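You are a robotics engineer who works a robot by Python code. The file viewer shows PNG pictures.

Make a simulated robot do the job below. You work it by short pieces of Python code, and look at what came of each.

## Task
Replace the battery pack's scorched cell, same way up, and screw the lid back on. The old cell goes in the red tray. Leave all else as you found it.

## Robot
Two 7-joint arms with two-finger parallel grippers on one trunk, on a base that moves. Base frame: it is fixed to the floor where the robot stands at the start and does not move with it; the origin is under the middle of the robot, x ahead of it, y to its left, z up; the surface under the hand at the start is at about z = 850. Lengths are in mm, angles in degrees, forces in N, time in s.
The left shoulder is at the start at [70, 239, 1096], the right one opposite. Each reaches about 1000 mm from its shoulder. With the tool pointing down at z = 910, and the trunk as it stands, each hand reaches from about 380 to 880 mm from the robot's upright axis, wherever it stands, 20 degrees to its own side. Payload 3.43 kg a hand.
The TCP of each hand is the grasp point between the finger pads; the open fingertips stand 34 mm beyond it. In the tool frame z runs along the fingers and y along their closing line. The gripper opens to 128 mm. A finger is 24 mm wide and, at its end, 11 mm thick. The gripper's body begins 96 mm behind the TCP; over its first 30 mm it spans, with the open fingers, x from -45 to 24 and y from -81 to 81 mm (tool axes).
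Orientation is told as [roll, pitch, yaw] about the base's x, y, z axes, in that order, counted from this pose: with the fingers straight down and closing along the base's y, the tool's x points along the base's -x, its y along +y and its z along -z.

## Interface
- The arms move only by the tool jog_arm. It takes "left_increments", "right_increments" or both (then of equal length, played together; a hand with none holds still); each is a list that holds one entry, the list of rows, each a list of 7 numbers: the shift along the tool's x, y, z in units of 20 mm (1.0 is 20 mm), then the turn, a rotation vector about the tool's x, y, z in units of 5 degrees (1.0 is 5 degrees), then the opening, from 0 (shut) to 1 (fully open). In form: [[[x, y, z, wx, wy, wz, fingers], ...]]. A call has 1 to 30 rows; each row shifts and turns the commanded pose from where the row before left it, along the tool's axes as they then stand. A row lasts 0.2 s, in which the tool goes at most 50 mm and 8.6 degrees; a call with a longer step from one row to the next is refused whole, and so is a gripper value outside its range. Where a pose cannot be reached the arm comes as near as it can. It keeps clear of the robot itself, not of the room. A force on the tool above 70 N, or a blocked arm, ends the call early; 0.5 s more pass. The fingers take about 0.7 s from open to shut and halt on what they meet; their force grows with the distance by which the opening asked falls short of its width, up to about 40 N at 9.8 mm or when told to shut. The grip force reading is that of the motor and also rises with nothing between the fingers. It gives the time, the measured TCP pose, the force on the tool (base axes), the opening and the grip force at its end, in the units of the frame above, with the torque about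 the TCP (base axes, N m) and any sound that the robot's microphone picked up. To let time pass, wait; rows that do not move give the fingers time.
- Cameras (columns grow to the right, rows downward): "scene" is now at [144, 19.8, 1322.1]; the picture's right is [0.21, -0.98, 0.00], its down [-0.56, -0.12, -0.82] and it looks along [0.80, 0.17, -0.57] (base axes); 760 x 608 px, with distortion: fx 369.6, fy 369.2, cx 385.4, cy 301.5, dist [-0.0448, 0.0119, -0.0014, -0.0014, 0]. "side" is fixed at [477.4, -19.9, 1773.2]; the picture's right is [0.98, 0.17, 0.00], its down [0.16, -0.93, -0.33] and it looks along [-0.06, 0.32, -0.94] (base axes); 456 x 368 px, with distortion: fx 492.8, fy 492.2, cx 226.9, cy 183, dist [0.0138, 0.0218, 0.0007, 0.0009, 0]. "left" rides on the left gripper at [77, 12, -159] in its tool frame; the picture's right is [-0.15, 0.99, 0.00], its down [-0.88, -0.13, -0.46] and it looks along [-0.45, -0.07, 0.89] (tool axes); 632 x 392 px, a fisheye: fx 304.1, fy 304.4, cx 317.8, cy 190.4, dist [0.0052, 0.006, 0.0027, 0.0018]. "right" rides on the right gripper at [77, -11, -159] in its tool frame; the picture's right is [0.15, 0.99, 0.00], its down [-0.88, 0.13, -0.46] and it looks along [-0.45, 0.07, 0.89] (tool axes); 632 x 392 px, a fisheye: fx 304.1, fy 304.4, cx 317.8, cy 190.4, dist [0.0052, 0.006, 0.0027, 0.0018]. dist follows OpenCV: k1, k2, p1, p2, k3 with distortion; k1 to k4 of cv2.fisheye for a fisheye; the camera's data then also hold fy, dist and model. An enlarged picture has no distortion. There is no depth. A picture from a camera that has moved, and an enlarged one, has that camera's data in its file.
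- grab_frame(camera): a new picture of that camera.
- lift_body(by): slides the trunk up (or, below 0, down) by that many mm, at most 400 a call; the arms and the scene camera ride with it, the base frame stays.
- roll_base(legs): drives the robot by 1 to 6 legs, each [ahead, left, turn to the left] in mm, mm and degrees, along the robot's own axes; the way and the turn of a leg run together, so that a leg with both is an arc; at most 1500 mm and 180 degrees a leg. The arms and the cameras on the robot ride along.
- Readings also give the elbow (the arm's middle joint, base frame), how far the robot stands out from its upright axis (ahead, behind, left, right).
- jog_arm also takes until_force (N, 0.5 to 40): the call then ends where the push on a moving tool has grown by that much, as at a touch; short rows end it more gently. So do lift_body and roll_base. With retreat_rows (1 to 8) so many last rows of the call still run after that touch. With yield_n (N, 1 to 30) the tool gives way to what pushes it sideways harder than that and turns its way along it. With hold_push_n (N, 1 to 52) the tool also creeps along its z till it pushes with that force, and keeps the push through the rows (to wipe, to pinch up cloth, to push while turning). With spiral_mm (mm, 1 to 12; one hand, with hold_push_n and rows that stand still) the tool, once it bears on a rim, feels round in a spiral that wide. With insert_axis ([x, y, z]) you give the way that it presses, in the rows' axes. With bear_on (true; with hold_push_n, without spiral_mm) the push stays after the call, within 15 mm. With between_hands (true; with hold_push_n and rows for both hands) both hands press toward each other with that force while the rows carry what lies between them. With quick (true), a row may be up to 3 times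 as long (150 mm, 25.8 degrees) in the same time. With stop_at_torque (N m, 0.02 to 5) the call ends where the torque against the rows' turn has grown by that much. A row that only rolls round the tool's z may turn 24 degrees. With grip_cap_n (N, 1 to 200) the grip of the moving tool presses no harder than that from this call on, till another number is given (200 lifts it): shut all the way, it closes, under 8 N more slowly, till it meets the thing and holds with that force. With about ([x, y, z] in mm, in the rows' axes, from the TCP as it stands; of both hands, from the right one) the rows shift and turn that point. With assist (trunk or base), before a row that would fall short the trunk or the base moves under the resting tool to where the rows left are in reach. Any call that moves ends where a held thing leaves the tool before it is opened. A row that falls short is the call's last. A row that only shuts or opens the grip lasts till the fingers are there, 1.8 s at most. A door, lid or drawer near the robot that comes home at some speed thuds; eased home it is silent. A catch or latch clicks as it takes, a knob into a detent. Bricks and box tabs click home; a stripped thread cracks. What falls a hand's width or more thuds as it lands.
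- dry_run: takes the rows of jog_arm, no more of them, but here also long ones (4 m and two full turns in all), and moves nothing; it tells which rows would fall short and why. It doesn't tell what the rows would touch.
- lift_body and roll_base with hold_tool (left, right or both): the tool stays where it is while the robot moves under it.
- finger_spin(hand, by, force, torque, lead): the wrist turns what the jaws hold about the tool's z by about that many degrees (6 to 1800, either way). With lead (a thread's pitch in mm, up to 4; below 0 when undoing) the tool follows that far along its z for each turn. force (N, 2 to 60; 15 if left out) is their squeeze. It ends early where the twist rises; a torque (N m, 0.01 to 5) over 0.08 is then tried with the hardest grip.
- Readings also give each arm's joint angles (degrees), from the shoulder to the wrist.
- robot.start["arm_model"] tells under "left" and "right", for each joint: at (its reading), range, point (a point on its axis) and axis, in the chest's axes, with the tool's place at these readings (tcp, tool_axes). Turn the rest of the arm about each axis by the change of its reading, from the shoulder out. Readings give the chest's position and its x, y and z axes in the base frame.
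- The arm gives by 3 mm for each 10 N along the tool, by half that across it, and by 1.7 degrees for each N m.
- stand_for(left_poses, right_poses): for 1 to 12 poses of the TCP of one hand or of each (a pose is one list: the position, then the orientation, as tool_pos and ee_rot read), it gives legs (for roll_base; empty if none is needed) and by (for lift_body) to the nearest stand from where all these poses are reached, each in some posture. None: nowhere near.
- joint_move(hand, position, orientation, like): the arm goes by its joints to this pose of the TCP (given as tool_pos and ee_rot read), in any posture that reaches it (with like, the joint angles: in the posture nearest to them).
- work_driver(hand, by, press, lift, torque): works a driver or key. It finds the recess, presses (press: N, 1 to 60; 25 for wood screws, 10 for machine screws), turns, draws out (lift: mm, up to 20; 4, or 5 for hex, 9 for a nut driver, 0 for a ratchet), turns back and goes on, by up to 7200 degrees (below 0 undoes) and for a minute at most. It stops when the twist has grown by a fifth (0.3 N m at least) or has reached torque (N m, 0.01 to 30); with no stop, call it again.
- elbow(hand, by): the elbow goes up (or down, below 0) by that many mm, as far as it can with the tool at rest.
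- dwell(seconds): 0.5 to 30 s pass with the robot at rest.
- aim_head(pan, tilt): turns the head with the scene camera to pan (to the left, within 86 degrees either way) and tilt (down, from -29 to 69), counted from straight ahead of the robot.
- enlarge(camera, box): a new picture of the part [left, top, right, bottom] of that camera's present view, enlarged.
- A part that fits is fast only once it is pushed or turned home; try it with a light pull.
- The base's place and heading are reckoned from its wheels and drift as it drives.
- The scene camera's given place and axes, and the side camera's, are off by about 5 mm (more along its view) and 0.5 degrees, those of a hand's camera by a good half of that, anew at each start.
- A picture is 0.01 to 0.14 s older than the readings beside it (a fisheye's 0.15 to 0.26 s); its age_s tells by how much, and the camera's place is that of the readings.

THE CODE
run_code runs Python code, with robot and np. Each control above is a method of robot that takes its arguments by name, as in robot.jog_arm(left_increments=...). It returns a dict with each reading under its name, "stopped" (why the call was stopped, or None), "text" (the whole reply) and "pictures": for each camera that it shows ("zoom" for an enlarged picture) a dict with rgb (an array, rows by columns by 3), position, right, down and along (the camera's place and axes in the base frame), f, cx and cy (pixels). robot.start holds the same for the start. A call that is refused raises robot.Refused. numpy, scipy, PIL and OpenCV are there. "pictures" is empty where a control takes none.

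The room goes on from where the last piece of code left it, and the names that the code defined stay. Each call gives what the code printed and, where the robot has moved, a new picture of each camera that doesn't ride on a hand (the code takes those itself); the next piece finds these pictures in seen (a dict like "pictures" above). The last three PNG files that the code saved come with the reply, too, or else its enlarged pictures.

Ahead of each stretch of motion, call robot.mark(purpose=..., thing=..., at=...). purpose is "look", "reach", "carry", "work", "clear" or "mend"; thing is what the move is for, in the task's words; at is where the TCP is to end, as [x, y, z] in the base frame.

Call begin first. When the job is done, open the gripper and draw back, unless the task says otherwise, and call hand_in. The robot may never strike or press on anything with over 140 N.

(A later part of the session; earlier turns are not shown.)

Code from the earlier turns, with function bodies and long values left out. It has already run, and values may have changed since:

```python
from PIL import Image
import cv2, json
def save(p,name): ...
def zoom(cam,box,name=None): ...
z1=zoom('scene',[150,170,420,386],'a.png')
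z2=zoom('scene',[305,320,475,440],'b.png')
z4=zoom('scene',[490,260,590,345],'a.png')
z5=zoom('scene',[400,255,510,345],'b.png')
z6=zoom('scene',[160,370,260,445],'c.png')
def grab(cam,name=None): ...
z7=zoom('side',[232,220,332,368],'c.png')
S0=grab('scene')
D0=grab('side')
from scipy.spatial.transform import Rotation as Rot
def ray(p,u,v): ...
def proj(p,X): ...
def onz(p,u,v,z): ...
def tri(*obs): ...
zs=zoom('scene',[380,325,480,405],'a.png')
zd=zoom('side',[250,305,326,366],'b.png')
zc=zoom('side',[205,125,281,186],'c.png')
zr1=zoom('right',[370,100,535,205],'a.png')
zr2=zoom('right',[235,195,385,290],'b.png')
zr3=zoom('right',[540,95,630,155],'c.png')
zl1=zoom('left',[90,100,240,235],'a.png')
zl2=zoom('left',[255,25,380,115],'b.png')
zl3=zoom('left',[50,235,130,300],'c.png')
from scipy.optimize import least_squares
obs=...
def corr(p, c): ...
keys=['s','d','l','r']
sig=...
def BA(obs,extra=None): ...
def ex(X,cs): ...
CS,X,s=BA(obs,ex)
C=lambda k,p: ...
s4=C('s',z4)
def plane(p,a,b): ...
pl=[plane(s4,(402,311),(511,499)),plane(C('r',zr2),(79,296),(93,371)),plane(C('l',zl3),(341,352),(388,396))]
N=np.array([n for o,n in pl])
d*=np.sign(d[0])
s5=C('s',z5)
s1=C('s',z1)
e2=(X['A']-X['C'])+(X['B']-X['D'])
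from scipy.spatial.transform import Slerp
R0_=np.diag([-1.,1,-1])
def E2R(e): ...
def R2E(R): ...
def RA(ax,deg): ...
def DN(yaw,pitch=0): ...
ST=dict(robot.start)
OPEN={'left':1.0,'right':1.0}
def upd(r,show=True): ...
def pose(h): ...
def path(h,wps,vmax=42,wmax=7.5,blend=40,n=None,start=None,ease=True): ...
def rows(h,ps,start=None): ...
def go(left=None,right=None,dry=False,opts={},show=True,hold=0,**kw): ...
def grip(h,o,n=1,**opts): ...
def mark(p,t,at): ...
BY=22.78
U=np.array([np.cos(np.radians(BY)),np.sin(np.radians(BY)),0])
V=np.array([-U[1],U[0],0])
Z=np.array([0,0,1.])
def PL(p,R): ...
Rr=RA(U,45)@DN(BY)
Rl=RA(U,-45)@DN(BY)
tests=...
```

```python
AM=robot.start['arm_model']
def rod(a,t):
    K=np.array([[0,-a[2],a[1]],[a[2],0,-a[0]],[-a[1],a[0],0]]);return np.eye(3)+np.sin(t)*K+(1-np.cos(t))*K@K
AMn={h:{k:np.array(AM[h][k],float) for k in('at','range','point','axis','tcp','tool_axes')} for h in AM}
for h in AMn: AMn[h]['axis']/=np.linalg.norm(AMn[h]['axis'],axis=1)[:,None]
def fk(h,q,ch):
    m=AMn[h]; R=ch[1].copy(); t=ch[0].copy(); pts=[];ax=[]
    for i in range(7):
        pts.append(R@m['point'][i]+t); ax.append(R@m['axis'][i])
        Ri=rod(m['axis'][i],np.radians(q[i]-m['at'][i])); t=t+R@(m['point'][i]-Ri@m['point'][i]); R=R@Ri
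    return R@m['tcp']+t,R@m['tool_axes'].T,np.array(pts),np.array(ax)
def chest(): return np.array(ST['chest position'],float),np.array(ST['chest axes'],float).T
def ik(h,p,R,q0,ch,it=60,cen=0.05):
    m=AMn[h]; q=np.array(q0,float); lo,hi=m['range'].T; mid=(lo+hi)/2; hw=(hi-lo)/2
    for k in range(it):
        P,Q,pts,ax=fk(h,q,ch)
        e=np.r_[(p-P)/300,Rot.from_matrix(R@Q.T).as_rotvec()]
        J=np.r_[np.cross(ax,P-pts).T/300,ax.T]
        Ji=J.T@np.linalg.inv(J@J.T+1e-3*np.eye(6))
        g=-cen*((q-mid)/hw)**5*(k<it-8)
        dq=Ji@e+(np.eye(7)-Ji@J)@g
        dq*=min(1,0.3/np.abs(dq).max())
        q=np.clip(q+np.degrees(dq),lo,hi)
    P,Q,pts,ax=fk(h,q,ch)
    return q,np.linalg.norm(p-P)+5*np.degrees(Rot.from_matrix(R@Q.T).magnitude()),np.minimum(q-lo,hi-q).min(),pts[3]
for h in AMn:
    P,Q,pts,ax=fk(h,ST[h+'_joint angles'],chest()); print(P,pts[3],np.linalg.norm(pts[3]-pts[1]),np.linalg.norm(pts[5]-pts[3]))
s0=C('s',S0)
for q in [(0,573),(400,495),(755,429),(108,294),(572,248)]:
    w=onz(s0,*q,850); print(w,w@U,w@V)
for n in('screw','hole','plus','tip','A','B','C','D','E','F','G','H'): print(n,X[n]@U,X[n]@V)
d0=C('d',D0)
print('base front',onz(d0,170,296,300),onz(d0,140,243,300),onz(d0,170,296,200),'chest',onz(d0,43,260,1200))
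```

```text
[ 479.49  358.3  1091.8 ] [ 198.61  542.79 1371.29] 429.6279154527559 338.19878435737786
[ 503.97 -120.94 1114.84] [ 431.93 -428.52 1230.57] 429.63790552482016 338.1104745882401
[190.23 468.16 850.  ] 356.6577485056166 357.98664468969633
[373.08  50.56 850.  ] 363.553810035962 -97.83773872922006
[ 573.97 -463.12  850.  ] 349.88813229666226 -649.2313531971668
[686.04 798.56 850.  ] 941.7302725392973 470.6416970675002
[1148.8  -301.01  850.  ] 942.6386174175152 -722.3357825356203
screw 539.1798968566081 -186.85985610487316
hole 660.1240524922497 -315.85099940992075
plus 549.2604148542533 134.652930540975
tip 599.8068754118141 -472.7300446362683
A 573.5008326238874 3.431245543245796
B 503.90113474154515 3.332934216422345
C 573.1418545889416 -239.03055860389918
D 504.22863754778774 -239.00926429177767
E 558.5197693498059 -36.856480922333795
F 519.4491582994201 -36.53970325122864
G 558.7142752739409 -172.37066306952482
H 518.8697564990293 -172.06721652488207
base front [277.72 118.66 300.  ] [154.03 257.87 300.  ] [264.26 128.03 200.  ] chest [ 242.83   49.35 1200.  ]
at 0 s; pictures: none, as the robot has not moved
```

```python
import time
def B(u,v,z): return U*u+V*v+Z*z
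def chs(u,v,hd,dz): return B(u,v,1096+dz)+RA(Z,hd)@[5,0,0],RA(Z,hd)
def track(h,seq,ch,q=None,verbose=False):
    q=np.array(ST[h+'_joint angles'] if q is None else q,float); P,Q,_,_=fk(h,q,ch); out=[]
    for nm,p,R in seq:
        rv=Rot.from_matrix(Q.T@R).as_rotvec(); n=int(max(np.linalg.norm(p-P)/80,np.degrees(np.linalg.norm(rv))/20))+1; we=0
        for i in range(1,n+1):
            q,e,m,el=ik(h,P+(p-P)*i/n,Q@Rot.from_rotvec(rv*i/n).as_matrix(),q,ch,it=14 if i<n else 22,cen=0.15); we=max(we,e)
        P,Q=np.array(p,float),R; out.append((nm,round(we),round(m)))
        if verbose: print(nm,np.round(q),'err',round(we,1),'margin',round(m),'elbow',np.round(el))
    return out
Rr=RA(U,45)@DN(BY+90); Rl=RA(U,-45)@DN(BY+90)
def seqs(hy):
    HO=B(520,-260,1030)
    return [('drv',np.array([845,-175,887.]),DN(14)),('ho',HO,DN(hy,-90)),('screw',B(539,-187,945),DN(BY+90)),('hold',B(660,-316,905),DN(BY+90)),('lid',B(539,-105,940),DN(BY+90)),('tray',B(775,-290,930),DN(BY+90)),('spR',B(549,130,890),Rr),('pkL',B(539,-100,940),Rl),('pkR',B(539,-110,940),Rr),('spL',B(549,205,890),Rl)],[('ho',HO+[0,0,130],DN(hy-90)),('ho',HO+[0,0,55],DN(hy-90)),('screw',B(539,-187,1063),DN(hy-90)),('park',B(450,400,1150),DN(hy-90))]
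t=time.time()
for c in [(60,-60,23,0),(100,-80,23,0),(100,-80,23,120),(100,-20,23,120),(100,-40,0,120),(100,0,10,120),(60,-40,23,120),(100,-40,23,200)]:
    r,l=seqs(75); ch=chs(*c); print(c,track('right',r,ch),track('left',l,ch))
print(time.time()-t)
```

```text
(60, -60, 23, 0) [('drv', 0, 27), ('ho', 50, 0), ('screw', 43, 0), ('hold', 199, 0), ('lid', 150, 0), ('tray', 270, 0), ('spR', 220, 2), ('pkL', 8, 0), ('pkR', 99, 0), ('spL', 479, 0)] [('ho', 473, 0), ('ho', 470, 0), ('screw', 368, 0), ('park', 256, 11)]
(100, -80, 23, 0) [('drv', 0, 26), ('ho', 954, 0), ('screw', 137, 0), ('hold', 162, 0), ('lid', 111, 4), ('tray', 229, 0), ('spR', 181, 13), ('pkL', 0, 3), ('pkR', 57, 0), ('spL', 454, 0)] [('ho', 432, 0), ('ho', 431, 0), ('screw', 328, 0), ('park', 216, 5)]
(100, -80, 23, 120) [('drv', 0, 36), ('ho', 229, 0), ('screw', 56, 0), ('hold', 159, 0), ('lid', 109, 6), ('tray', 229, 0), ('spR', 187, 24), ('pkL', 0, 6), ('pkR', 9, 0), ('spL', 473, 0)] [('ho', 436, 0), ('ho', 451, 0), ('screw', 348, 0), ('park', 231, 5)]
(100, -20, 23, 120) [('drv', 0, 30), ('ho', 138, 0), ('screw', 35, 0), ('hold', 196, 0), ('lid', 143, 2), ('tray', 257, 0), ('spR', 215, 22), ('pkL', 0, 7), ('pkR', 139, 0), ('spL', 309, 0)] [('ho', 525, 0), ('ho', 542, 0), ('screw', 439, 0), ('park', 324, 11)]
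(100, -40, 0, 120) [('drv', 0, 22), ('ho', 0, 14), ('screw', 135, 0), ('hold', 379, 0), ('lid', 306, 0), ('tray', 433, 0), ('spR', 315, 1), ('pkL', 513, 0), ('pkR', 376, 5), ('spL', 776, 0)] [('ho', 234, 0), ('ho', 241, 0), ('screw', 128, 0), ('park', 146, 0)]
(100, 0, 10, 120) [('drv', 0, 22), ('ho', 0, 11), ('screw', 265, 0), ('hold', 481, 0), ('lid', 406, 0), ('tray', 506, 0), ('spR', 386, 18), ('pkL', 462, 0), ('pkR', 324, 0), ('spL', 671, 0)] [('ho', 414, 0), ('ho', 425, 0), ('screw', 316, 0), ('park', 202, 0)]
(60, -40, 23, 120) [('drv', 0, 28), ('ho', 7, 7), ('screw', 53, 0), ('hold', 210, 0), ('lid', 160, 0), ('tray', 278, 0), ('spR', 235, 17), ('pkL', 2, 0), ('pkR', 155, 0), ('spL', 443, 0)] [('ho', 503, 0), ('ho', 516, 0), ('screw', 414, 0), ('park', 298, 18)]
(100, -40, 23, 200) [('drv', 0, 32), ('ho', 28, 10), ('screw', 10, 0), ('hold', 174, 0), ('lid', 115, 6), ('tray', 250, 0), ('spR', 210, 25), ('pkL', 0, 8), ('pkR', 12, 6), ('spL', 420, 0)] [('ho', 514, 0), ('ho', 539, 0), ('screw', 441, 0), ('park', 326, 8)]
1.7329347133636475
at 0 s; pictures: none, as the robot has not moved
```

```python
def sp1(a,p,q):
    p=p-a*(a@p);q=q-a*(a@q);return np.arctan2(a@np.cross(p,q),p@q)
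def dec3(a1,a2,a3,R):
    p=a3;q=R@a3;c=a1@a2
    al=(c*(a2@p)-a1@q)/(c*c-1);be=(c*(a1@q)-a2@p)/(c*c-1);n=np.cross(a1,a2)
    g=(1-al*al-be*be-2*al*be*c)/(n@n)
    if g<0: return []
    out=[]
    for s in(1,-1):
        z=al*a1+be*a2+s*np.sqrt(g)*n;t2=sp1(a2,p,z);t1=sp1(a1,z,q)
        M=(rod(a1,t1)@rod(a2,t2)).T@R;t3=sp1(a3,a2,M@a2);out.append([t1,t2,t3])
    return out
PSI=np.arange(-180,180,10)
def allik(h,p,R,ch):
    m=AMn[h];ax=m['axis'];S=m['point'][1];E=m['point'][3];W=m['point'][5];lo,hi=m['range'].T
    p=ch[1].T@(np.array(p)-ch[0]);Rt=ch[1].T@R@m['tool_axes']
    w=p+Rt@(W-m['tcp']);d=np.linalg.norm(w-S)
    if 'dd' not in m:
        m['tt']=np.radians(np.linspace(15,144,60)-m['at'][3]);m['dd']=np.array([np.linalg.norm(E+rod(ax[3],t)@(W-E)-S) for t in m['tt']])
    if d>m['dd'].max() or d<m['dd'].min(): return []
    k=m['dd'].argmax();t4=np.interp(d,m['dd'][k:][::-1],m['tt'][k:][::-1]);R4=rod(ax[3],t4)
    def fr(a,b):
        a=a/np.linalg.norm(a);b=b-a*(a@b);b/=np.linalg.norm(b);return np.array([a,b,np.cross(a,b)]).T
    F0=fr(E+R4@(W-E)-S,E-S);F1=fr(w-S,Z.copy());out=[];sg=1 if h=='right' else -1
    for ps in PSI:
        Rs=rod(F1[:,0],np.radians(ps*sg))@F1@F0.T
        for s in dec3(ax[0],ax[1],ax[2],Rs):
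            qs=(np.degrees(s)+m['at'][:3]+180)%360-180
            if (qs<lo[:3]).any() or (qs>hi[:3]).any(): continue
            for wr in dec3(ax[4],ax[5],ax[6],(Rs@R4).T@Rt):
                q=(np.degrees([*s,t4,*wr])+m['at']+180)%360-180
                out.append((np.minimum(q-lo,hi-q).min(),ps,q,ch[0]+ch[1]@(S+Rs@(E-S))))
    return out
def summ(h,nm,p,R,ch):
    so=[s for s in allik(h,p,R,ch) if s[0]>2 and -20<=s[1]]
    txt=f'{nm:9s}'
    for sg in(1,-1):
        b=[s for s in so if s[2][5]*sg>0]
        if b:
            bb=max(b,key=lambda s:s[0]);txt+=f" | {'+' if sg>0 else '-'} psi {min(s[1] for s in b)}..{max(s[1] for s in b)} m{bb[0]:.0f}@{bb[1]} {np.round(bb[2]).astype(int).tolist()}"
        else: txt+=' | none'
    print(txt)
for h in AMn: summ(h,'now',*pose(h),chest())
for c in [(100,-80,23,150)]:
    ch=chs(*c);print(c)
    summ('right','drv',[845,-175,887],DN(14),ch)
    for hy in(30,60,90,113): summ('right','ho%d'%hy,B(560,-200,1080),DN(hy,-90),ch)
    for y in(-90,0,90,180):
        print('yaw',y)
        for nm,p in(('screw',B(539,-187,945)),('hold',B(660,-316,905)),('lid',B(539,-105,940)),('tray',B(775,-290,930))): summ('right',nm,p,DN(BY+y),ch)
        if y in(90,-90):
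            for nm,p,a in(('spR',B(549,130,890),45),('pkL',B(539,-100,940),-45),('pkR',B(539,-100,940),45),('spL',B(549,205,890),-45)): summ('right',nm,p,RA(U,a)@DN(BY+y),ch)
    print('LEFT')
    for y in(-135,-90,-45,0,45,90): summ('left','screw%d'%y,B(539,-187,1063),DN(BY+y),ch)
    for y in(-90,0): summ('left','ho%d'%y,B(560,-200,1200),DN(BY+y),ch)
```

```text
now       | + psi 50..100 m22@80 [144, 58, -124, 112, -61, 93, -133] | - psi 50..100 m22@80 [144, 58, -124, 112, 119, -93, 47]
now       | + psi 30..100 m32@60 [137, 28, -115, 105, -50, 82, -115] | - psi 30..100 m32@60 [137, 28, -115, 105, 130, -82, 65]
(100, -80, 23, 150)
drv       | + psi 50..130 m38@80 [84, 57, -101, 93, -94, 75, -134] | - psi 50..130 m40@80 [84, 57, -101, 93, 86, -75, 46]
ho30      | none | none
ho60      | none | none
ho90      | + psi 30..170 m7@60 [101, 63, -140, 137, 85, 32, -20] | - psi 30..170 m7@60 [101, 63, -140, 137, -95, -32, 160]
ho113     | + psi 30..170 m23@70 [90, 63, -120, 121, 22, 37, 45] | - psi 60..170 m23@110 [28, 57, -39, 121, 141, -43, -75]
yaw -90
screw     | + psi 40..110 m15@60 [109, 25, -125, 129, -93, 59, 10] | - psi 40..60 m3@50 [115, 20, -134, 129, 89, -49, -169]
hold      | + psi 50..120 m34@80 [88, 45, -104, 110, -97, 76, -24] | - psi 50..120 m20@100 [67, 45, -76, 110, 75, -93, 152]
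lid       | + psi 30..110 m21@60 [106, 13, -121, 123, -90, 59, 15] | - psi 30..100 m7@60 [106, 13, -121, 123, 90, -59, -165]
tray      | + psi 50..120 m37@80 [90, 34, -102, 86, -89, 78, -38] | - psi 50..120 m31@70 [96, 32, -114, 86, 98, -70, 141]
spR       | + psi 40..170 m35@110 [60, 12, -86, 108, -122, 51, 5] | - psi 40..170 m28@70 [88, 5, -119, 108, 47, -22, -139]
pkL       | + psi 40..70 m13@60 [98, -10, -121, 99, -75, 101, 14] | - psi 50..70 m6@70 [92, -7, -114, 99, 100, -109, -164]
pkR       | + psi 60..160 m15@60 [101, 36, -131, 129, -122, 13, 20] | - psi 50..160 m15@150 [24, 20, -27, 129, 68, -96, 154]
spL       | none | none
yaw 0
screw     | + psi 40..110 m15@60 [109, 25, -125, 129, -93, 59, -80] | - psi 40..110 m15@60 [109, 25, -125, 129, 87, -59, 100]
hold      | + psi 50..120 m34@80 [88, 45, -104, 110, -97, 76, -114] | - psi 50..120 m34@80 [88, 45, -104, 110, 83, -76, 66]
lid       | + psi 30..110 m21@60 [106, 13, -121, 123, -90, 59, -75] | - psi 30..110 m21@60 [106, 13, -121, 123, 90, -59, 105]
tray      | + psi 50..120 m37@80 [90, 34, -102, 86, -89, 78, -128] | - psi 50..120 m38@80 [90, 34, -102, 86, 91, -77, 52]
yaw 90
screw     | + psi 40..60 m3@50 [115, 20, -134, 129, -91, 49, -169] | - psi 40..110 m15@60 [109, 25, -125, 129, 87, -59, 10]
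hold      | + psi 50..120 m20@100 [67, 45, -76, 110, -105, 93, 152] | - psi 50..120 m34@80 [88, 45, -104, 110, 83, -76, -24]
lid       | + psi 30..100 m7@60 [106, 13, -121, 123, -90, 59, -165] | - psi 30..110 m21@60 [106, 13, -121, 123, 90, -59, 15]
tray      | + psi 50..120 m31@70 [96, 32, -114, 86, -82, 70, 141] | - psi 50..120 m38@80 [90, 34, -102, 86, 91, -77, -38]
spR       | + psi 40..170 m28@70 [88, 5, -119, 108, -133, 22, -139] | - psi 40..170 m35@110 [60, 12, -86, 108, 58, -51, 5]
pkL       | + psi 50..70 m6@70 [92, -7, -114, 99, -80, 109, -164] | - psi 40..70 m13@60 [98, -10, -121, 99, 105, -101, 14]
pkR       | + psi 60..160 m15@150 [24, 20, -27, 129, -112, 96, 154] | - psi 50..160 m15@60 [101, 36, -131, 129, 58, -13, 20]
spL       | none | none
yaw 180
screw     | + psi 40..110 m15@60 [109, 25, -125, 129, -93, 59, 100] | - psi 40..110 m15@60 [109, 25, -125, 129, 87, -59, -80]
hold      | + psi 50..120 m34@80 [88, 45, -104, 110, -97, 76, 66] | - psi 50..120 m34@80 [88, 45, -104, 110, 83, -76, -114]
lid       | + psi 30..110 m21@60 [106, 13, -121, 123, -90, 59, 105] | - psi 30..110 m21@60 [106, 13, -121, 123, 90, -59, -75]
tray      | + psi 50..120 m37@80 [90, 34, -102, 86, -89, 78, 52] | - psi 50..120 m38@80 [90, 34, -102, 86, 91, -77, -128]
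LEFT
screw-135 | + psi 10..110 m24@70 [108, 2, -100, 108, -75, 75, 148] | - psi 20..110 m25@80 [101, 2, -93, 108, 100, -84, -31]
screw-90  | + psi 10..110 m8@20 [140, -15, -133, 108, -33, 39, 162] | - psi 20..110 m25@80 [101, 2, -93, 108, 100, -84, 14]
screw-45  | + psi 10..110 m25@80 [101, 2, -93, 108, -80, 84, -121] | - psi 20..110 m25@80 [101, 2, -93, 108, 100, -84, 59]
screw0    | + psi 10..110 m25@80 [101, 2, -93, 108, -80, 84, -76] | - psi 20..110 m25@80 [101, 2, -93, 108, 100, -84, 104]
screw45   | + psi 10..110 m25@80 [101, 2, -93, 108, -80, 84, -31] | - psi 20..110 m24@70 [108, 2, -100, 108, 105, -75, 148]
screw90   | + psi 10..110 m25@80 [101, 2, -93, 108, -80, 84, 14] | - psi 20..110 m8@20 [140, -15, -133, 108, 147, -39, 162]
ho-90     | + psi 0..100 m13@20 [148, -10, -128, 96, -22, 58, 152] | - psi 20..100 m24@70 [118, 1, -92, 96, 117, -86, 3]
ho0       | + psi 0..100 m24@70 [118, 1, -92, 96, -63, 86, -87] | - psi 20..100 m24@70 [118, 1, -92, 96, 117, -86, 93]
at 0 s; pictures: none, as the robot has not moved
```

```python
PSI=np.arange(20,141,15)
def best(h,p,R,ch,sg):
    b=[s[0] for s in allik(h,p,R,ch) if s[2][5]*sg>0]; return int(max(b)) if b else -99
G=DN(BY-90)
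RP=[('drv',[845,-175,887],DN(14)),('ho90',B(560,-170,1080),DN(90,-90)),('ho113',B(540,-187,1080),DN(113,-90)),('screw',B(539,-187,945),G),('hold',B(660,-316,905),G),('lid',B(539,-105,940),G),('tray',B(775,-290,930),G),('spR',B(549,130,890),RA(U,45)@G),('pkL',B(539,-55,940),RA(U,-45)@G),('pkR',B(539,-130,940),RA(U,45)@G),('spL',B(549,205,890),RA(U,-35)@G)]
LP=[('ho',B(540,-187,1200),DN(BY)),('screw',B(539,-187,1063),G),('park',B(480,400,1200),G)]
print([n for n,_,_ in RP+LP])
for c in [(60,-80,23,150),(60,-80,23,250),(60,0,23,150),(60,0,23,250),(60,40,23,250),(30,-40,23,200),(60,0,10,200),(70,0,0,200),(70,-40,35,200),(100,60,23,250),(100,250,23,250)]:
    ch=chs(*c); print(c,[best('right',p,R,ch,1) for n,p,R in RP],[best('left',p,R,ch,-1) for n,p,R in LP])
```

```text
['drv', 'ho90', 'ho113', 'screw', 'hold', 'lid', 'tray', 'spR', 'pkL', 'pkR', 'spL', 'ho', 'screw', 'park']
(60, -80, 23, 150) [33, 12, 25, 21, 39, 27, 36, 34, 7, 21, -99] [25, 25, 24]
(60, -80, 23, 250) [31, 21, 34, 26, 43, 32, 43, 33, 6, 29, -99] [26, 25, 21]
(60, 0, 23, 150) [22, 16, 30, 18, 39, 21, 36, 34, 14, 21, -99] [15, 15, 20]
(60, 0, 23, 250) [19, 25, 38, 23, 45, 26, 43, 43, 14, 29, -99] [15, 15, 14]
(60, 40, 23, 250) [12, 28, 41, 22, 45, 24, 43, 41, 14, 30, -99] [9, 9, 12]
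(30, -40, 23, 200) [22, 22, 36, 26, 42, 31, 39, 38, 10, 29, -99] [20, 20, 25]
(60, 0, 10, 200) [14, 28, 42, 30, 42, 34, 36, 30, 4, 34, -99] [29, 29, 11]
(70, 0, 0, 200) [7, 33, 49, 37, 39, 27, 20, 20, -10, 41, -99] [36, 32, 7]
(70, -40, 35, 200) [30, 11, 23, 10, 33, 15, 40, 31, 14, 15, -99] [7, 7, 26]
(100, 60, 23, 250) [14, 24, 37, 16, 44, 17, 43, 33, 15, 25, -2] [6, 6, 4]
(100, 250, 23, 250) [-99, 47, 27, 24, 45, 19, 42, 30, 11, 41, 18] [-99, -99, 4]
at 0 s; pictures: none, as the robot has not moved
```

```python
mark('reach','screwdriver',[845,-175,887])
upd(robot.lift_body(by=200,hold_tool='both'))
r=upd(robot.roll_base(legs=[[65,-16,20]],hold_tool='both'))
print(r['text'])
```

```text
stopped: None clock 3.6
left tool_pos=[484.5, 360.6, 1089.6] ee_rot=[-0.1, 0.0, 0.0] ft_force=[-0.1, -0.9, -0.1] moment=[0.0, -0.01, 0.0] grip_width=127.9 grip_force=0.0 joint angles=[-37.6, 130.9, 22.9, 123.4, 107.6, -55.8, 49.5]
right tool_pos=[507.9, -119.5, 1111.0] ee_rot=[-0.1, 0.0, 0.0] ft_force=[-0.4, -0.9, -0.2] moment=[-0.01, 0.01, -0.02] grip_width=128.2 grip_force=0.0 joint angles=[91.9, 33.8, -83.4, 118.7, -85.0, 95.9, -94.7]
stopped: None clock 6.7
left tool_pos=[488.0, 356.8, 1090.9] ee_rot=[-0.1, 0.1, -0.3] ft_force=[-0.1, 0.0, 0.6] moment=[-0.02, 0.03, 0.01] grip_width=127.9 grip_force=0.0 joint angles=[-49.8, 146.5, 39.7, 120.6, 110.1, -54.1, 47.7]
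right tool_pos=[508.9, -122.9, 1112.0] ee_rot=[0.0, 0.3, -0.4] ft_force=[0.2, 0.9, 0.2] moment=[0.01, 0.0, -0.03] grip_width=128.2 grip_force=0.0 joint angles=[92.5, 56.6, -81.6, 142.0, -80.7, 95.3, -76.3]
['cut short: leg 1']
clock: 6.7
left_tool_pos: [488.0, 356.8, 1090.9]
left_ee_rot: [-0.1, 0.1, -0.3]
left_ft_force: [-0.1, 0.0, 0.6]
left_moment: [-0.02, 0.03, 0.01]
left_grip_width: 127.9
left_grip_force: 0.0
left_joint angles: [-49.8, 146.5, 39.7, 120.6, 110.1, -54.1, 47.7]
left_elbow: [276.0, 546.5, 1518.1]
right_tool_pos: [508.9, -122.9, 1112.0]
right_ee_rot: [0.0, 0.3, -0.4]
right_ft_force: [0.2, 0.9, 0.2]
right_moment: [0.01, 0.0, -0.03]
right_grip_width: 128.2
right_grip_force: 0.0
right_joint angles: [92.5, 56.6, -81.6, 142.0, -80.7, 95.3, -76.3]
right_elbow: [551.1, -456.2, 1312.3]
trunk travel left (down, up): [-777.0, 163.0]
robot x, y, heading: [61.7, -4.3, 17.4]
stands out: [571.0, 299.0, 543.0, 652.0]
chest position: [66.0, -3.2, 1297.3]
chest axes: [[0.9539, 0.3, -0.0036], [-0.3, 0.9539, 0.0002], [0.0035, 0.0009, 1.0]]
head pan, tilt: [11.9, 34.6]
cut short: leg 1
at 7 s; pictures: scene, side
```

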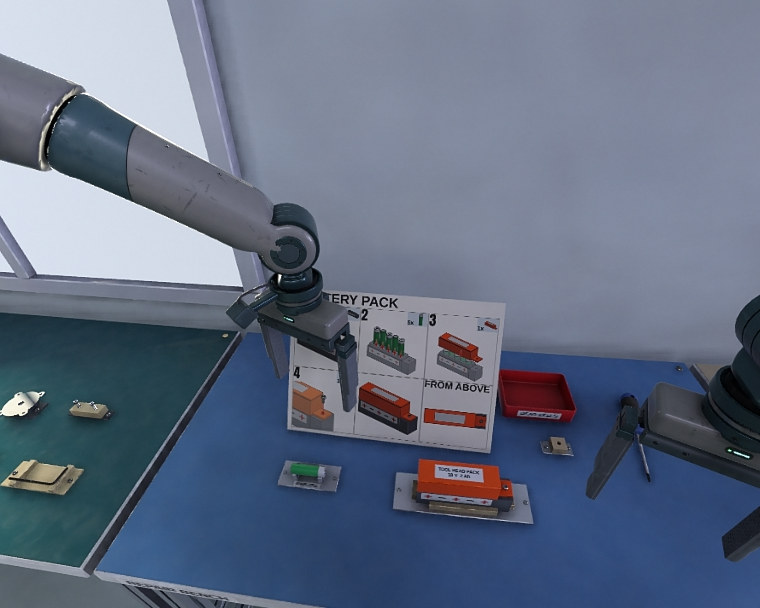

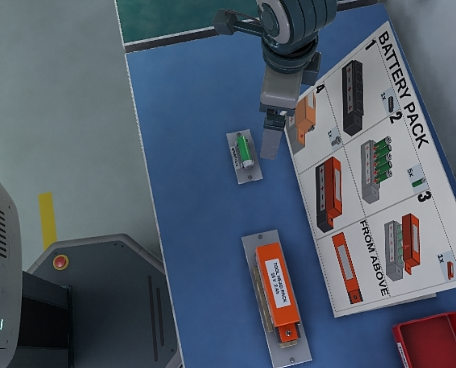

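```python
CK={'scene':'s','side':'d','left':'l','right':'r'}
def look(cam,P,half,name=None,pts=None,raw=False):
    """enlarge around 3D point P, half-width in mm"""
    f=grab(cam); fc=corr(f,CS[CK[cam]]); c=proj(fc,P); hp=max(half*f['f']/np.linalg.norm(np.array(P)-f['position']),10)
    H,W=f['rgb'].shape[:2]; asp=1 if cam in('left','right') else 0.8
    box=[max(0,c[0]-hp),max(0,c[1]-hp*asp),min(W,c[0]+hp),min(H,c[1]+hp*asp)]
    p=zoom(cam,[int(round(b)) for b in box]); p['k']=CK[cam]
    p['poses']={h:pose(h) for h in('left','right')}
    if name: draw(p,pts or [],name)
    return p
def cc(p): return corr(p,CS[p['k']])
def draw(p,pts,name):
    im=p['rgb'].copy(); q=cc(p)
    for P in pts:
        u,v=proj(q,P)
        if abs(u)<5000 and abs(v)<5000: cv2.circle(im,(int(round(u*8)),int(round(v*8))),16,(0,255,0),-1,cv2.LINE_AA,3)
    Image.fromarray(im).save(name)
a1=look('scene',B(539,-120,890),135,'a.png')
a2=look('scene',[830,-178,865],100,'b.png')
a3=look('right',B(539,-120,890),135,'c.png')
for n in 'A B C D lfl lnl lfr lnr screw'.split(): print(n,proj(cc(a1),X[n]),proj(cc(a3),X[n]))
print(proj(cc(a2),X['tip']))
```

```text
A [ 12.98 216.3 ] [434.82 322.67]
B [ -6.04 414.54] [445.06 206.01]
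C [699.75 292.67] [ 27.83 416.59]
D [741.87 502.99] [  9.58 315.01]
lfl [215.9  175.33] [403.3  365.53]
lnl [214.73 245.1 ] [406.7  321.23]
lfr [465.53 202.45] [236.78 402.98]
lnr [471.98 274.82] [235.75 360.27]
screw [587.68 299.53] [131.86 379.5 ]
[507.14 741.85]
at 7 s; pictures: a.png, b.png, c.png
```

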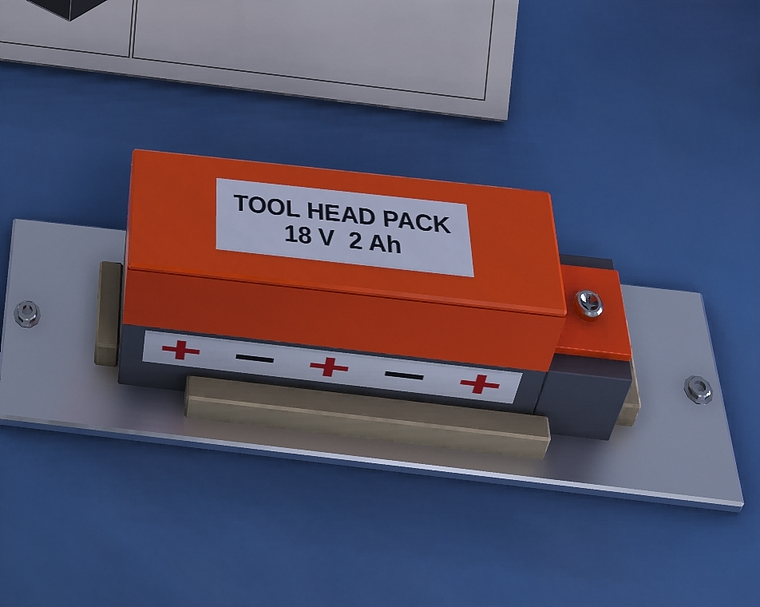

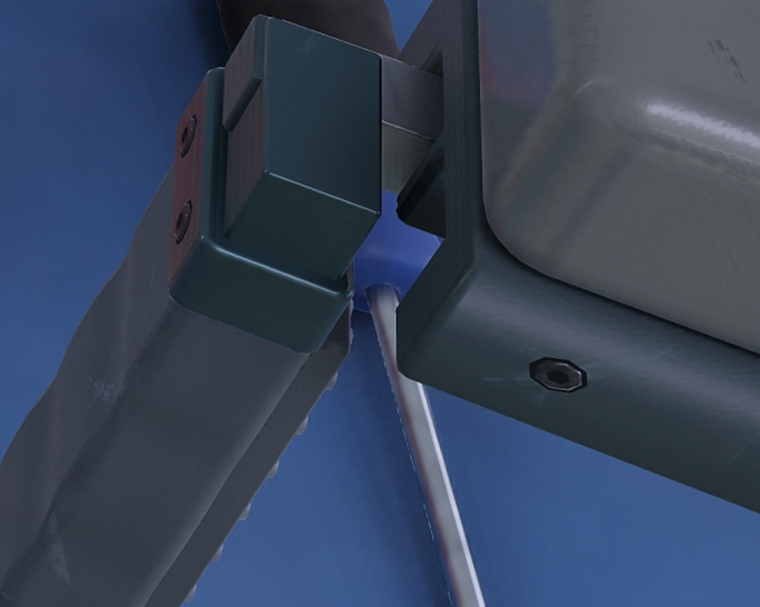

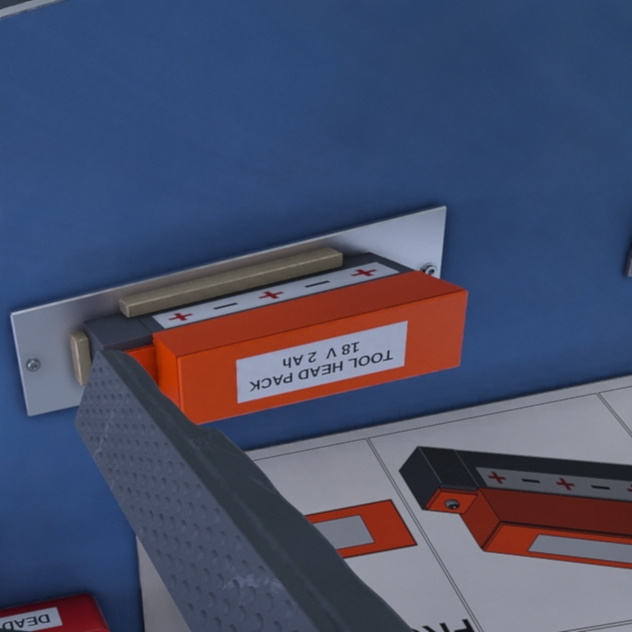

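```python
W=[([835,-177,965],DN(14),0.5)]
go(right=W+[([845,-175,887],None)],dry=True)
mark('reach','screwdriver',[845,-175,887])
go(right=W)
b0=grab('right','a.png')
b1=look('right',[830,-178,865],125,'b.png')
b2=look('scene',[820,-182,865],150,'c.png')
```

```text
12 rows: every row is in reach
stopped: None clock 9.9
left tool_pos=[488.4, 356.3, 1090.7] ee_rot=[-0.2, 0.0, -0.3] ft_force=[-0.5, 0.1, 0.3] moment=[0.02, 0.03, -0.02] grip_width=127.9 grip_force=0.1 joint angles=[-49.9, 146.4, 39.6, 120.7, 110.0, -54.0, 47.9]
right tool_pos=[833.7, -178.7, 965.7] ee_rot=[0.1, 0.1, 14.0] ft_force=[-0.5, 0.7, -1.0] moment=[-0.04, 0.01, 0.0] grip_width=64.0 grip_force=0.0 joint angles=[79.1, 48.1, -86.0, 77.9, -96.3, 84.3, -146.7]
["right joints allow a turn about the tool's z of: [320.0, -20.0]"]
at 10 s; pictures: scene, side, a.png, b.png, c.png
```

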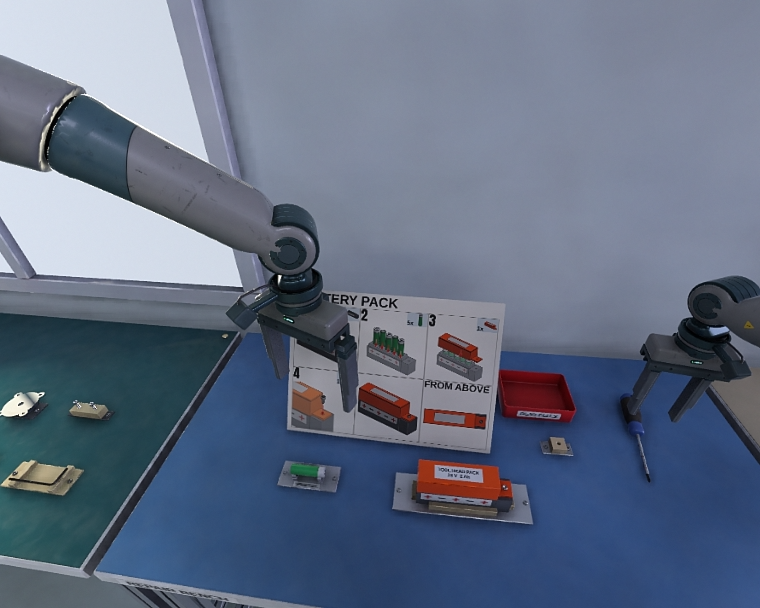

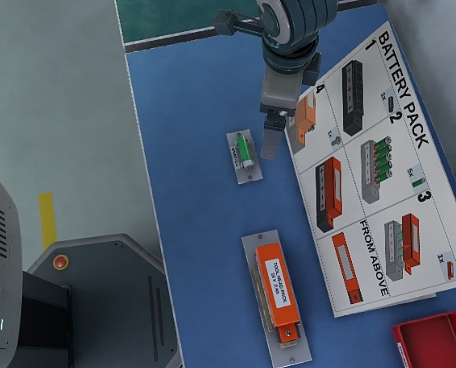

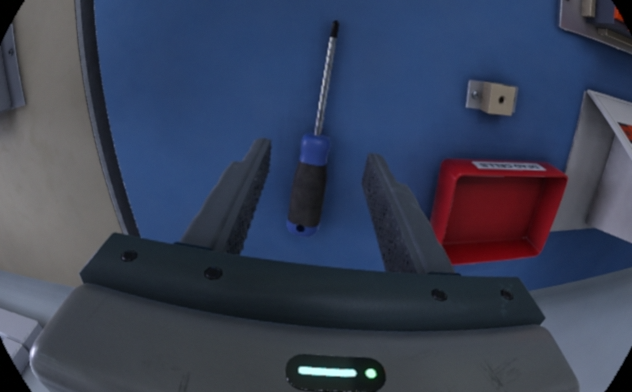

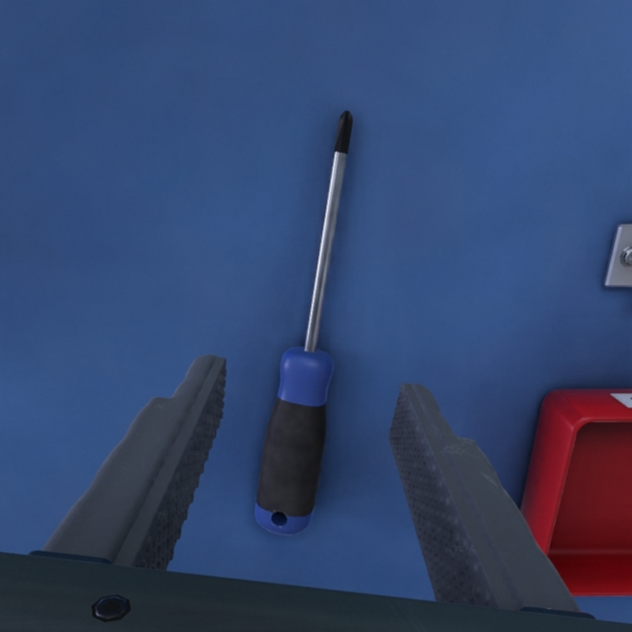

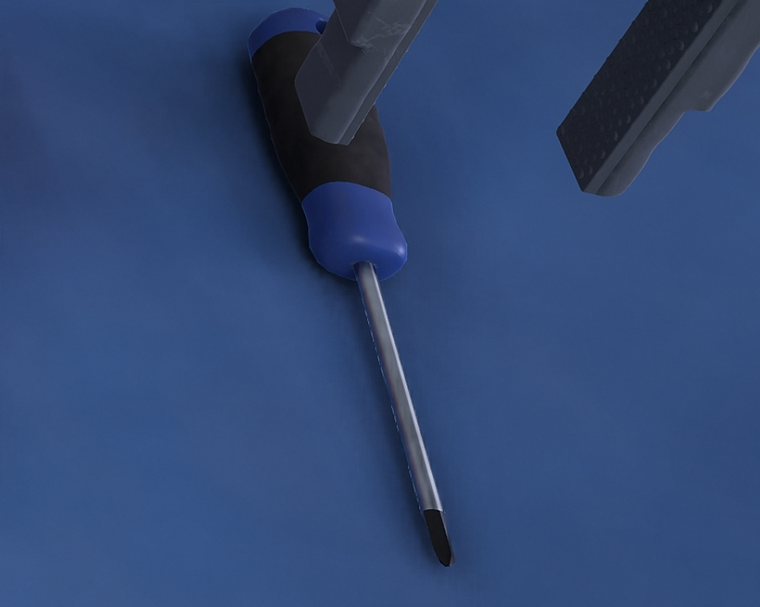

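```python
r1=cc(b1); s2=cc(b2)
tip=tri((r1,347,111),(s2,448,566),(s4,536,545),(C('r',zr2),72,261),(C('l',zl3),316,329)); print('tip',tip)
bl=tri((r1,341,153),(s2,432,513),(s4,511,499),(C('r',zr2),79,296),(C('l',zl3),341,352)); print('black',bl)
ju=tri((r1,310,351),(s2,364,270),(s4,400,308)); print('junc',ju)
print('hole',tri((r1,279,519),(s4,322,100)))
for z in(864,867): print(onz(r1,310,351,z),onz(r1,282,533,z),onz(r1,302,402,z))
for a,b in(((281,362),(333,368)),((277,398),(327,404)),((264,450),(324,458)),((255,510),(313,516))):
    pa,pb=onz(r1,*a,866),onz(r1,*b,866); print((pa+pb)/2,np.linalg.norm(pa-pb))
b3=look('right',[880,-168,866],62,'a.png')
b4=look('right',X['hole'],40,'b.png',[X['hole']])
b5=look('scene',X['hole'],45,'c.png',[X['hole']])
```

```text
tip (array([ 735.61, -203.12,  855.88]), array([1.26, 0.76, 0.47, 0.33, 0.4 ]))
black (array([ 751.  , -198.87,  857.76]), array([0.85, 0.6 , 0.57, 0.82, 0.93]))
junc (array([ 835.41, -179.08,  861.66]), array([1.73, 1.28, 0.51]))
hole (array([ 921.99, -161.01,  882.43]), array([0.74, 0.74]))
[ 835.78 -177.89  864.  ] [ 943.12 -151.64  864.  ] [ 862.35 -171.47  864.  ]
[ 834.95 -178.23  867.  ] [ 941.06 -152.29  867.  ] [ 861.22 -171.89  867.  ]
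[ 842.37 -176.76  866.  ] 25.949585087854246
[ 861.08 -171.92  866.  ] 25.77069592369465
[ 891.04 -164.49  866.  ] 32.52733127399169
[ 928.37 -155.92  866.  ] 33.14899145262422
at 10 s; pictures: a.png, b.png, c.png
```

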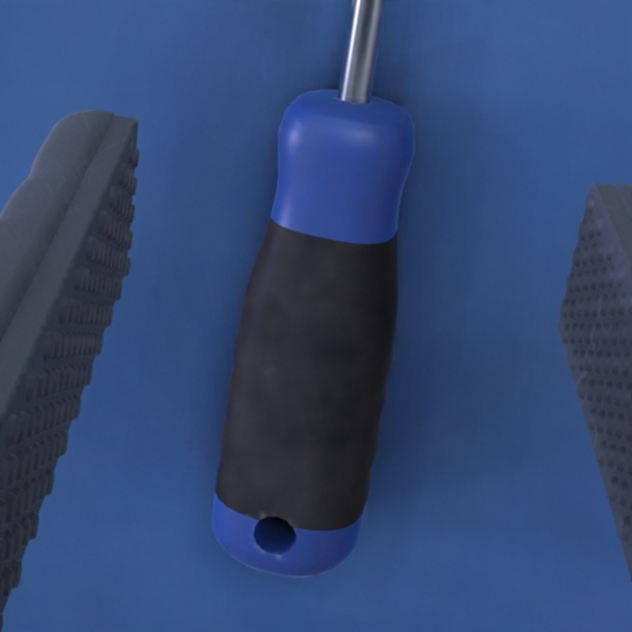

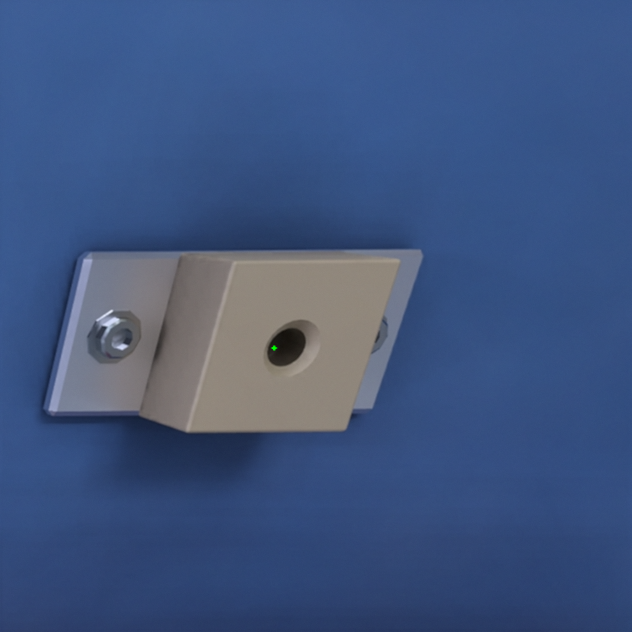

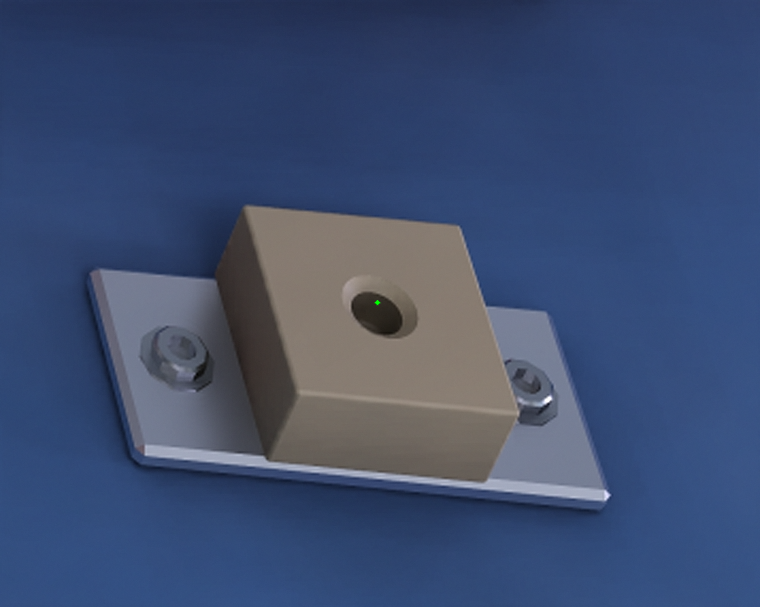

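```python
JU=np.array([835.4,-178.4,862.]); Rd=DN(13.8,-3.2)
Pd=JU-Rd[:,0]*15-Rd[:,2]*24.3; print(Pd)
mark('reach','screwdriver',Pd)
go(right=[(Pd+[-1,0,35],Rd,0.42),(Pd,Rd)],vmax=28,blend=20)
grip('right',0.0,grip_cap_n=200)
Pd_meas=pose('right')
b6=look('right',JU,110,'a.png')
```

```text
[ 848.63 -175.15  887.1 ]
stopped: None clock 11.5
left tool_pos=[488.2, 356.4, 1091.0] ee_rot=[-0.2, 0.0, -0.3] ft_force=[-0.5, -0.2, 0.5] moment=[-0.01, 0.0, 0.02] grip_width=127.9 grip_force=0.2 joint angles=[-49.8, 146.4, 39.7, 120.7, 110.0, -54.1, 47.8]
right tool_pos=[848.4, -173.5, 887.5] ee_rot=[0.0, -3.3, 14.1] ft_force=[-0.6, 0.2, 0.0] moment=[0.02, -0.03, 0.01] grip_width=53.9 grip_force=0.1 joint angles=[73.6, 45.7, -88.5, 73.1, -100.0, 73.9, -147.9]
["right joints allow a turn about the tool's z of: [320.0, -20.0]"]
stopped: None clock 12.3
left tool_pos=[488.3, 356.5, 1091.0] ee_rot=[-0.2, 0.1, -0.3] ft_force=[-0.6, 0.2, -0.5] moment=[-0.01, 0.02, 0.02] grip_width=127.9 grip_force=0.0 joint angles=[-49.8, 146.4, 39.7, 120.7, 110.1, -54.1, 47.8]
right tool_pos=[848.4, -173.5, 887.1] ee_rot=[0.2, -3.3, 14.0] ft_force=[-0.7, 0.9, -0.2] moment=[-0.02, 0.0, 0.01] grip_width=25.8 grip_force=39.7 joint angles=[73.6, 45.6, -88.4, 73.0, -100.0, 73.9, -147.9]
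["right joints allow a turn about the tool's z of: [320.0, -20.0]"]
at 12 s; pictures: scene, side, a.png
```

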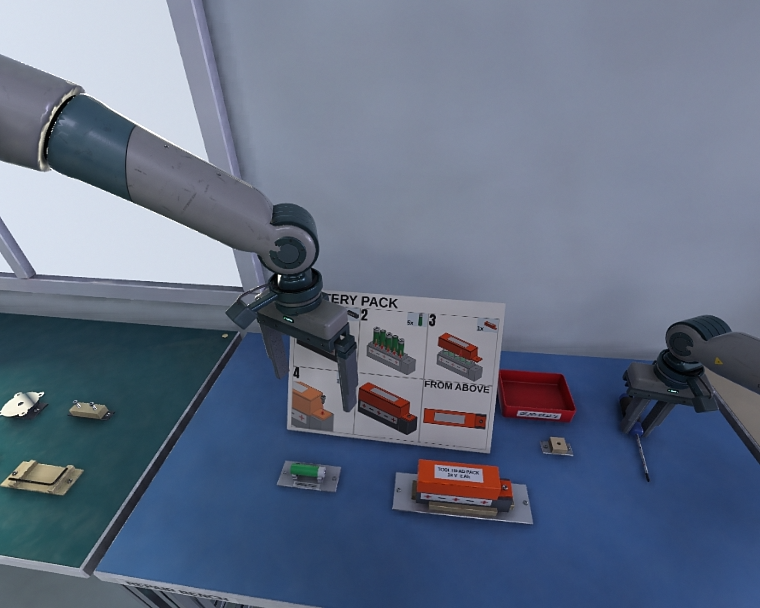

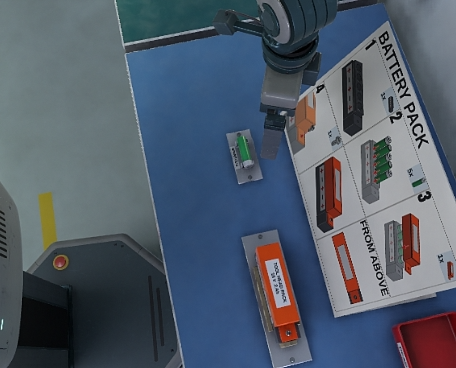

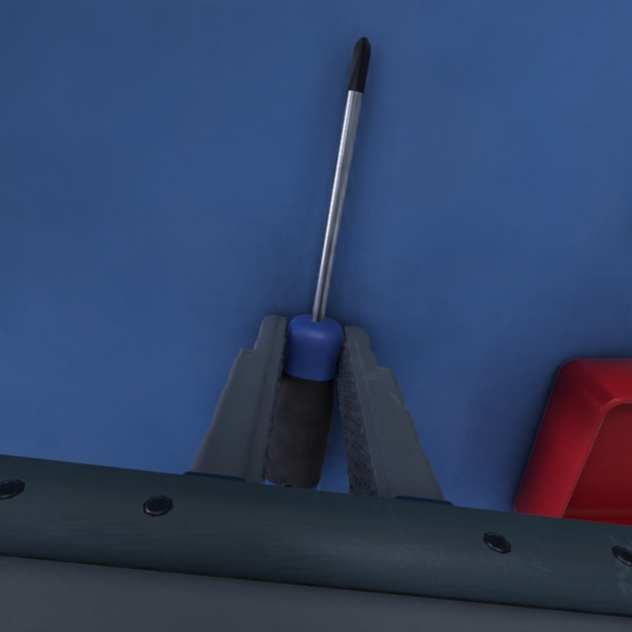

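```python
PSI=np.arange(30,131,10)
ch=chest()
SC=X['screw'].copy()
for hy in(95,105,113):
    R=DN(hy,-90); p=np.array([SC[0],SC[1],1068])-R[:,2]*24.5
    print(hy)
    for s_ in allik('right',p,R,ch):
        if s_[2][5]<0 and s_[0]>-10: print('  ',s_[1],round(s_[0]),np.round(s_[2]),np.round(s_[3]))
    go(right=[(Pd+[-10,0,60],Rd),(p,R)],dry=True)
print('left')
for p in(np.array([SC[0],SC[1],1120])+V*70,np.array([SC[0],SC[1],1075])):
  for s_ in allik('left',p,G,ch):
    if s_[2][5]<0 and s_[0]>0: print('  ',s_[1],round(s_[0]),np.round(s_[2]),np.round(s_[3]))
go(left=[([SC[0],SC[1],1120],G)],dry=True)
```

```text
95
   50 -1 [  99.   54. -146.  119. -122.  -45. -173.] [ 556. -454. 1312.]
   60 7 [  90.   60. -132.  119. -132.  -37. -165.] [ 533. -484. 1275.]
   70 18 [  76.   64. -113.  119. -146.  -31. -152.] [ 509. -506. 1233.]
   80 -1 [  59.   66.  -91.  119. -165.  -27. -135.] [ 482. -519. 1189.]
   90 -9 [  41.   64.  -68.  119.  173.  -26. -114.] [ 456. -523. 1144.]
   100 12 [ 27.  60. -49. 119. 152. -29. -95.] [ 429. -518. 1098.]
   110 25 [ 18.  55. -35. 119. 137. -35. -80.] [ 404. -503. 1054.]
   120 25 [ 12.  48. -24. 119. 125. -42. -70.] [ 380. -481. 1013.]
   130 25 [  9.  41. -15. 119. 117. -50. -64.] [ 359. -450.  975.]
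18 rows: every row is in reach
105
   50 3 [  99.   51. -144.  111. -137.  -51. -158.] [ 567. -436. 1314.]
   60 16 [  91.   57. -130.  111. -148.  -45. -148.] [ 548. -465. 1278.]
   70 3 [  79.   61. -113.  111. -161.  -41. -136.] [ 527. -486. 1237.]
   90 -5 [  48.   61.  -73.  111.  169.  -40. -108.] [ 481. -504. 1150.]
   100 9 [ 35.  58. -55. 111. 155. -43. -95.] [ 457. -499. 1105.]
   110 21 [ 26.  53. -40. 111. 143. -47. -84.] [ 435. -486. 1062.]
   120 31 [ 20.  47. -28. 111. 133. -53. -76.] [ 414. -465. 1022.]
   130 33 [ 15.  41. -19. 111. 125. -60. -69.] [ 395. -436.  985.]
19 rows: right hand would fall short: row 10, 11, 12, 13, 14, 15, 16, 17 (row 10: joint 7 at its end (1 is at the shoulder); short by 11.0 mm and 4.0 degrees; another posture of the arm reaches the last pose; with assist the robot looks for a place from which the rows are in reach)
113
   50 5 [  98.   49. -142.  105. -146.  -57. -149.] [ 579. -417. 1313.]
   60 8 [  90.   54. -129.  105. -156.  -53. -140.] [ 562. -445. 1278.]
   70 -4 [  80.   57. -113.  105. -168.  -50. -129.] [ 543. -466. 1238.]
   90 -4 [  54.   58.  -77.  105.  168.  -50. -106.] [ 502. -483. 1153.]
   100 8 [ 42.  56. -59. 105. 156. -53. -96.] [ 481. -480. 1110.]
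   110 18 [ 32.  52. -45. 105. 146. -57. -87.] [ 460. -468. 1068.]
   120 27 [ 26.  46. -33. 105. 137. -62. -79.] [ 441. -448. 1029.]
   130 35 [ 21.  40. -22. 105. 129. -69. -72.] [ 423. -420.  994.]
20 rows: right hand would fall short: row 10, 11, 12, 13, 14, 15, 16, 17, 18, 19, 20 (row 10: joint 7 at its end (1 is at the shoulder); short by 17.0 mm and 8.0 degrees; another posture of the arm reaches the last pose; with assist the robot looks for a place from which the rows are in reach)
left
   30 14 [ 134.   -3. -133.  108.  135.  -45.  -12.] [ 379.  297. 1578.]
   40 21 [ 129.    2. -126.  108.  125.  -52.   -4.] [ 393.  335. 1550.]
   50 28 [ 123.    6. -119.  108.  118.  -59.    1.] [ 407.  367. 1515.]
   60 32 [ 116.    9. -111.  108.  111.  -67.    5.] [ 419.  393. 1475.]
   70 34 [ 109.   11. -103.  108.  105.  -76.    8.] [ 430.  411. 1430.]
   80 31 [102.  12. -95. 108. 100. -84.  10.] [ 439.  422. 1383.]
   90 22 [ 95.  12. -86. 108.  96. -93.  12.] [ 445.  424. 1334.]
   100 13 [  87.   11.  -78.  108.   91. -102.   12.] [ 449.  418. 1285.]
   110 4 [  81.    9.  -69.  108.   86. -111.   12.] [ 451.  405. 1238.]
   30 11 [ 128.  -12. -132.   99.  135.  -45.   -9.] [ 417.  241. 1533.]
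   40 16 [ 122.   -7. -126.   99.  124.  -51.   -2.] [ 431.  275. 1507.]
   50 19 [ 117.   -4. -119.   99.  116.  -59.    3.] [ 444.  305. 1474.]
   60 22 [ 111.   -1. -112.   99.  109.  -66.    7.] [ 455.  329. 1437.]
   70 24 [ 104.    1. -104.   99.  102.  -74.    9.] [ 463.  346. 1395.]
   80 25 [ 98.   2. -97.  99.  97. -83.  11.] [ 468.  357. 1351.]
   90 24 [ 91.   3. -89.  99.  91. -91.  11.] [ 471.  360. 1305.]
   100 16 [ 84.   2. -81.  99.  86. -99.  11.] [ 470.  356. 1260.]
   110 8 [  78.    1.  -74.   99.   80. -107.   10.] [ 467.  344. 1216.]
11 rows: left hand would fall short: row 3, 4, 5, 6, 7, 8, 9, 10, 11 (row 3: joint 1, 2 at its end (1 is at the shoulder); short by 4.0 mm and 1.0 degrees; another posture of the arm reaches the last pose; with assist the robot looks for a place from which the rows are in reach)
at 12 s; pictures: scene, side
```

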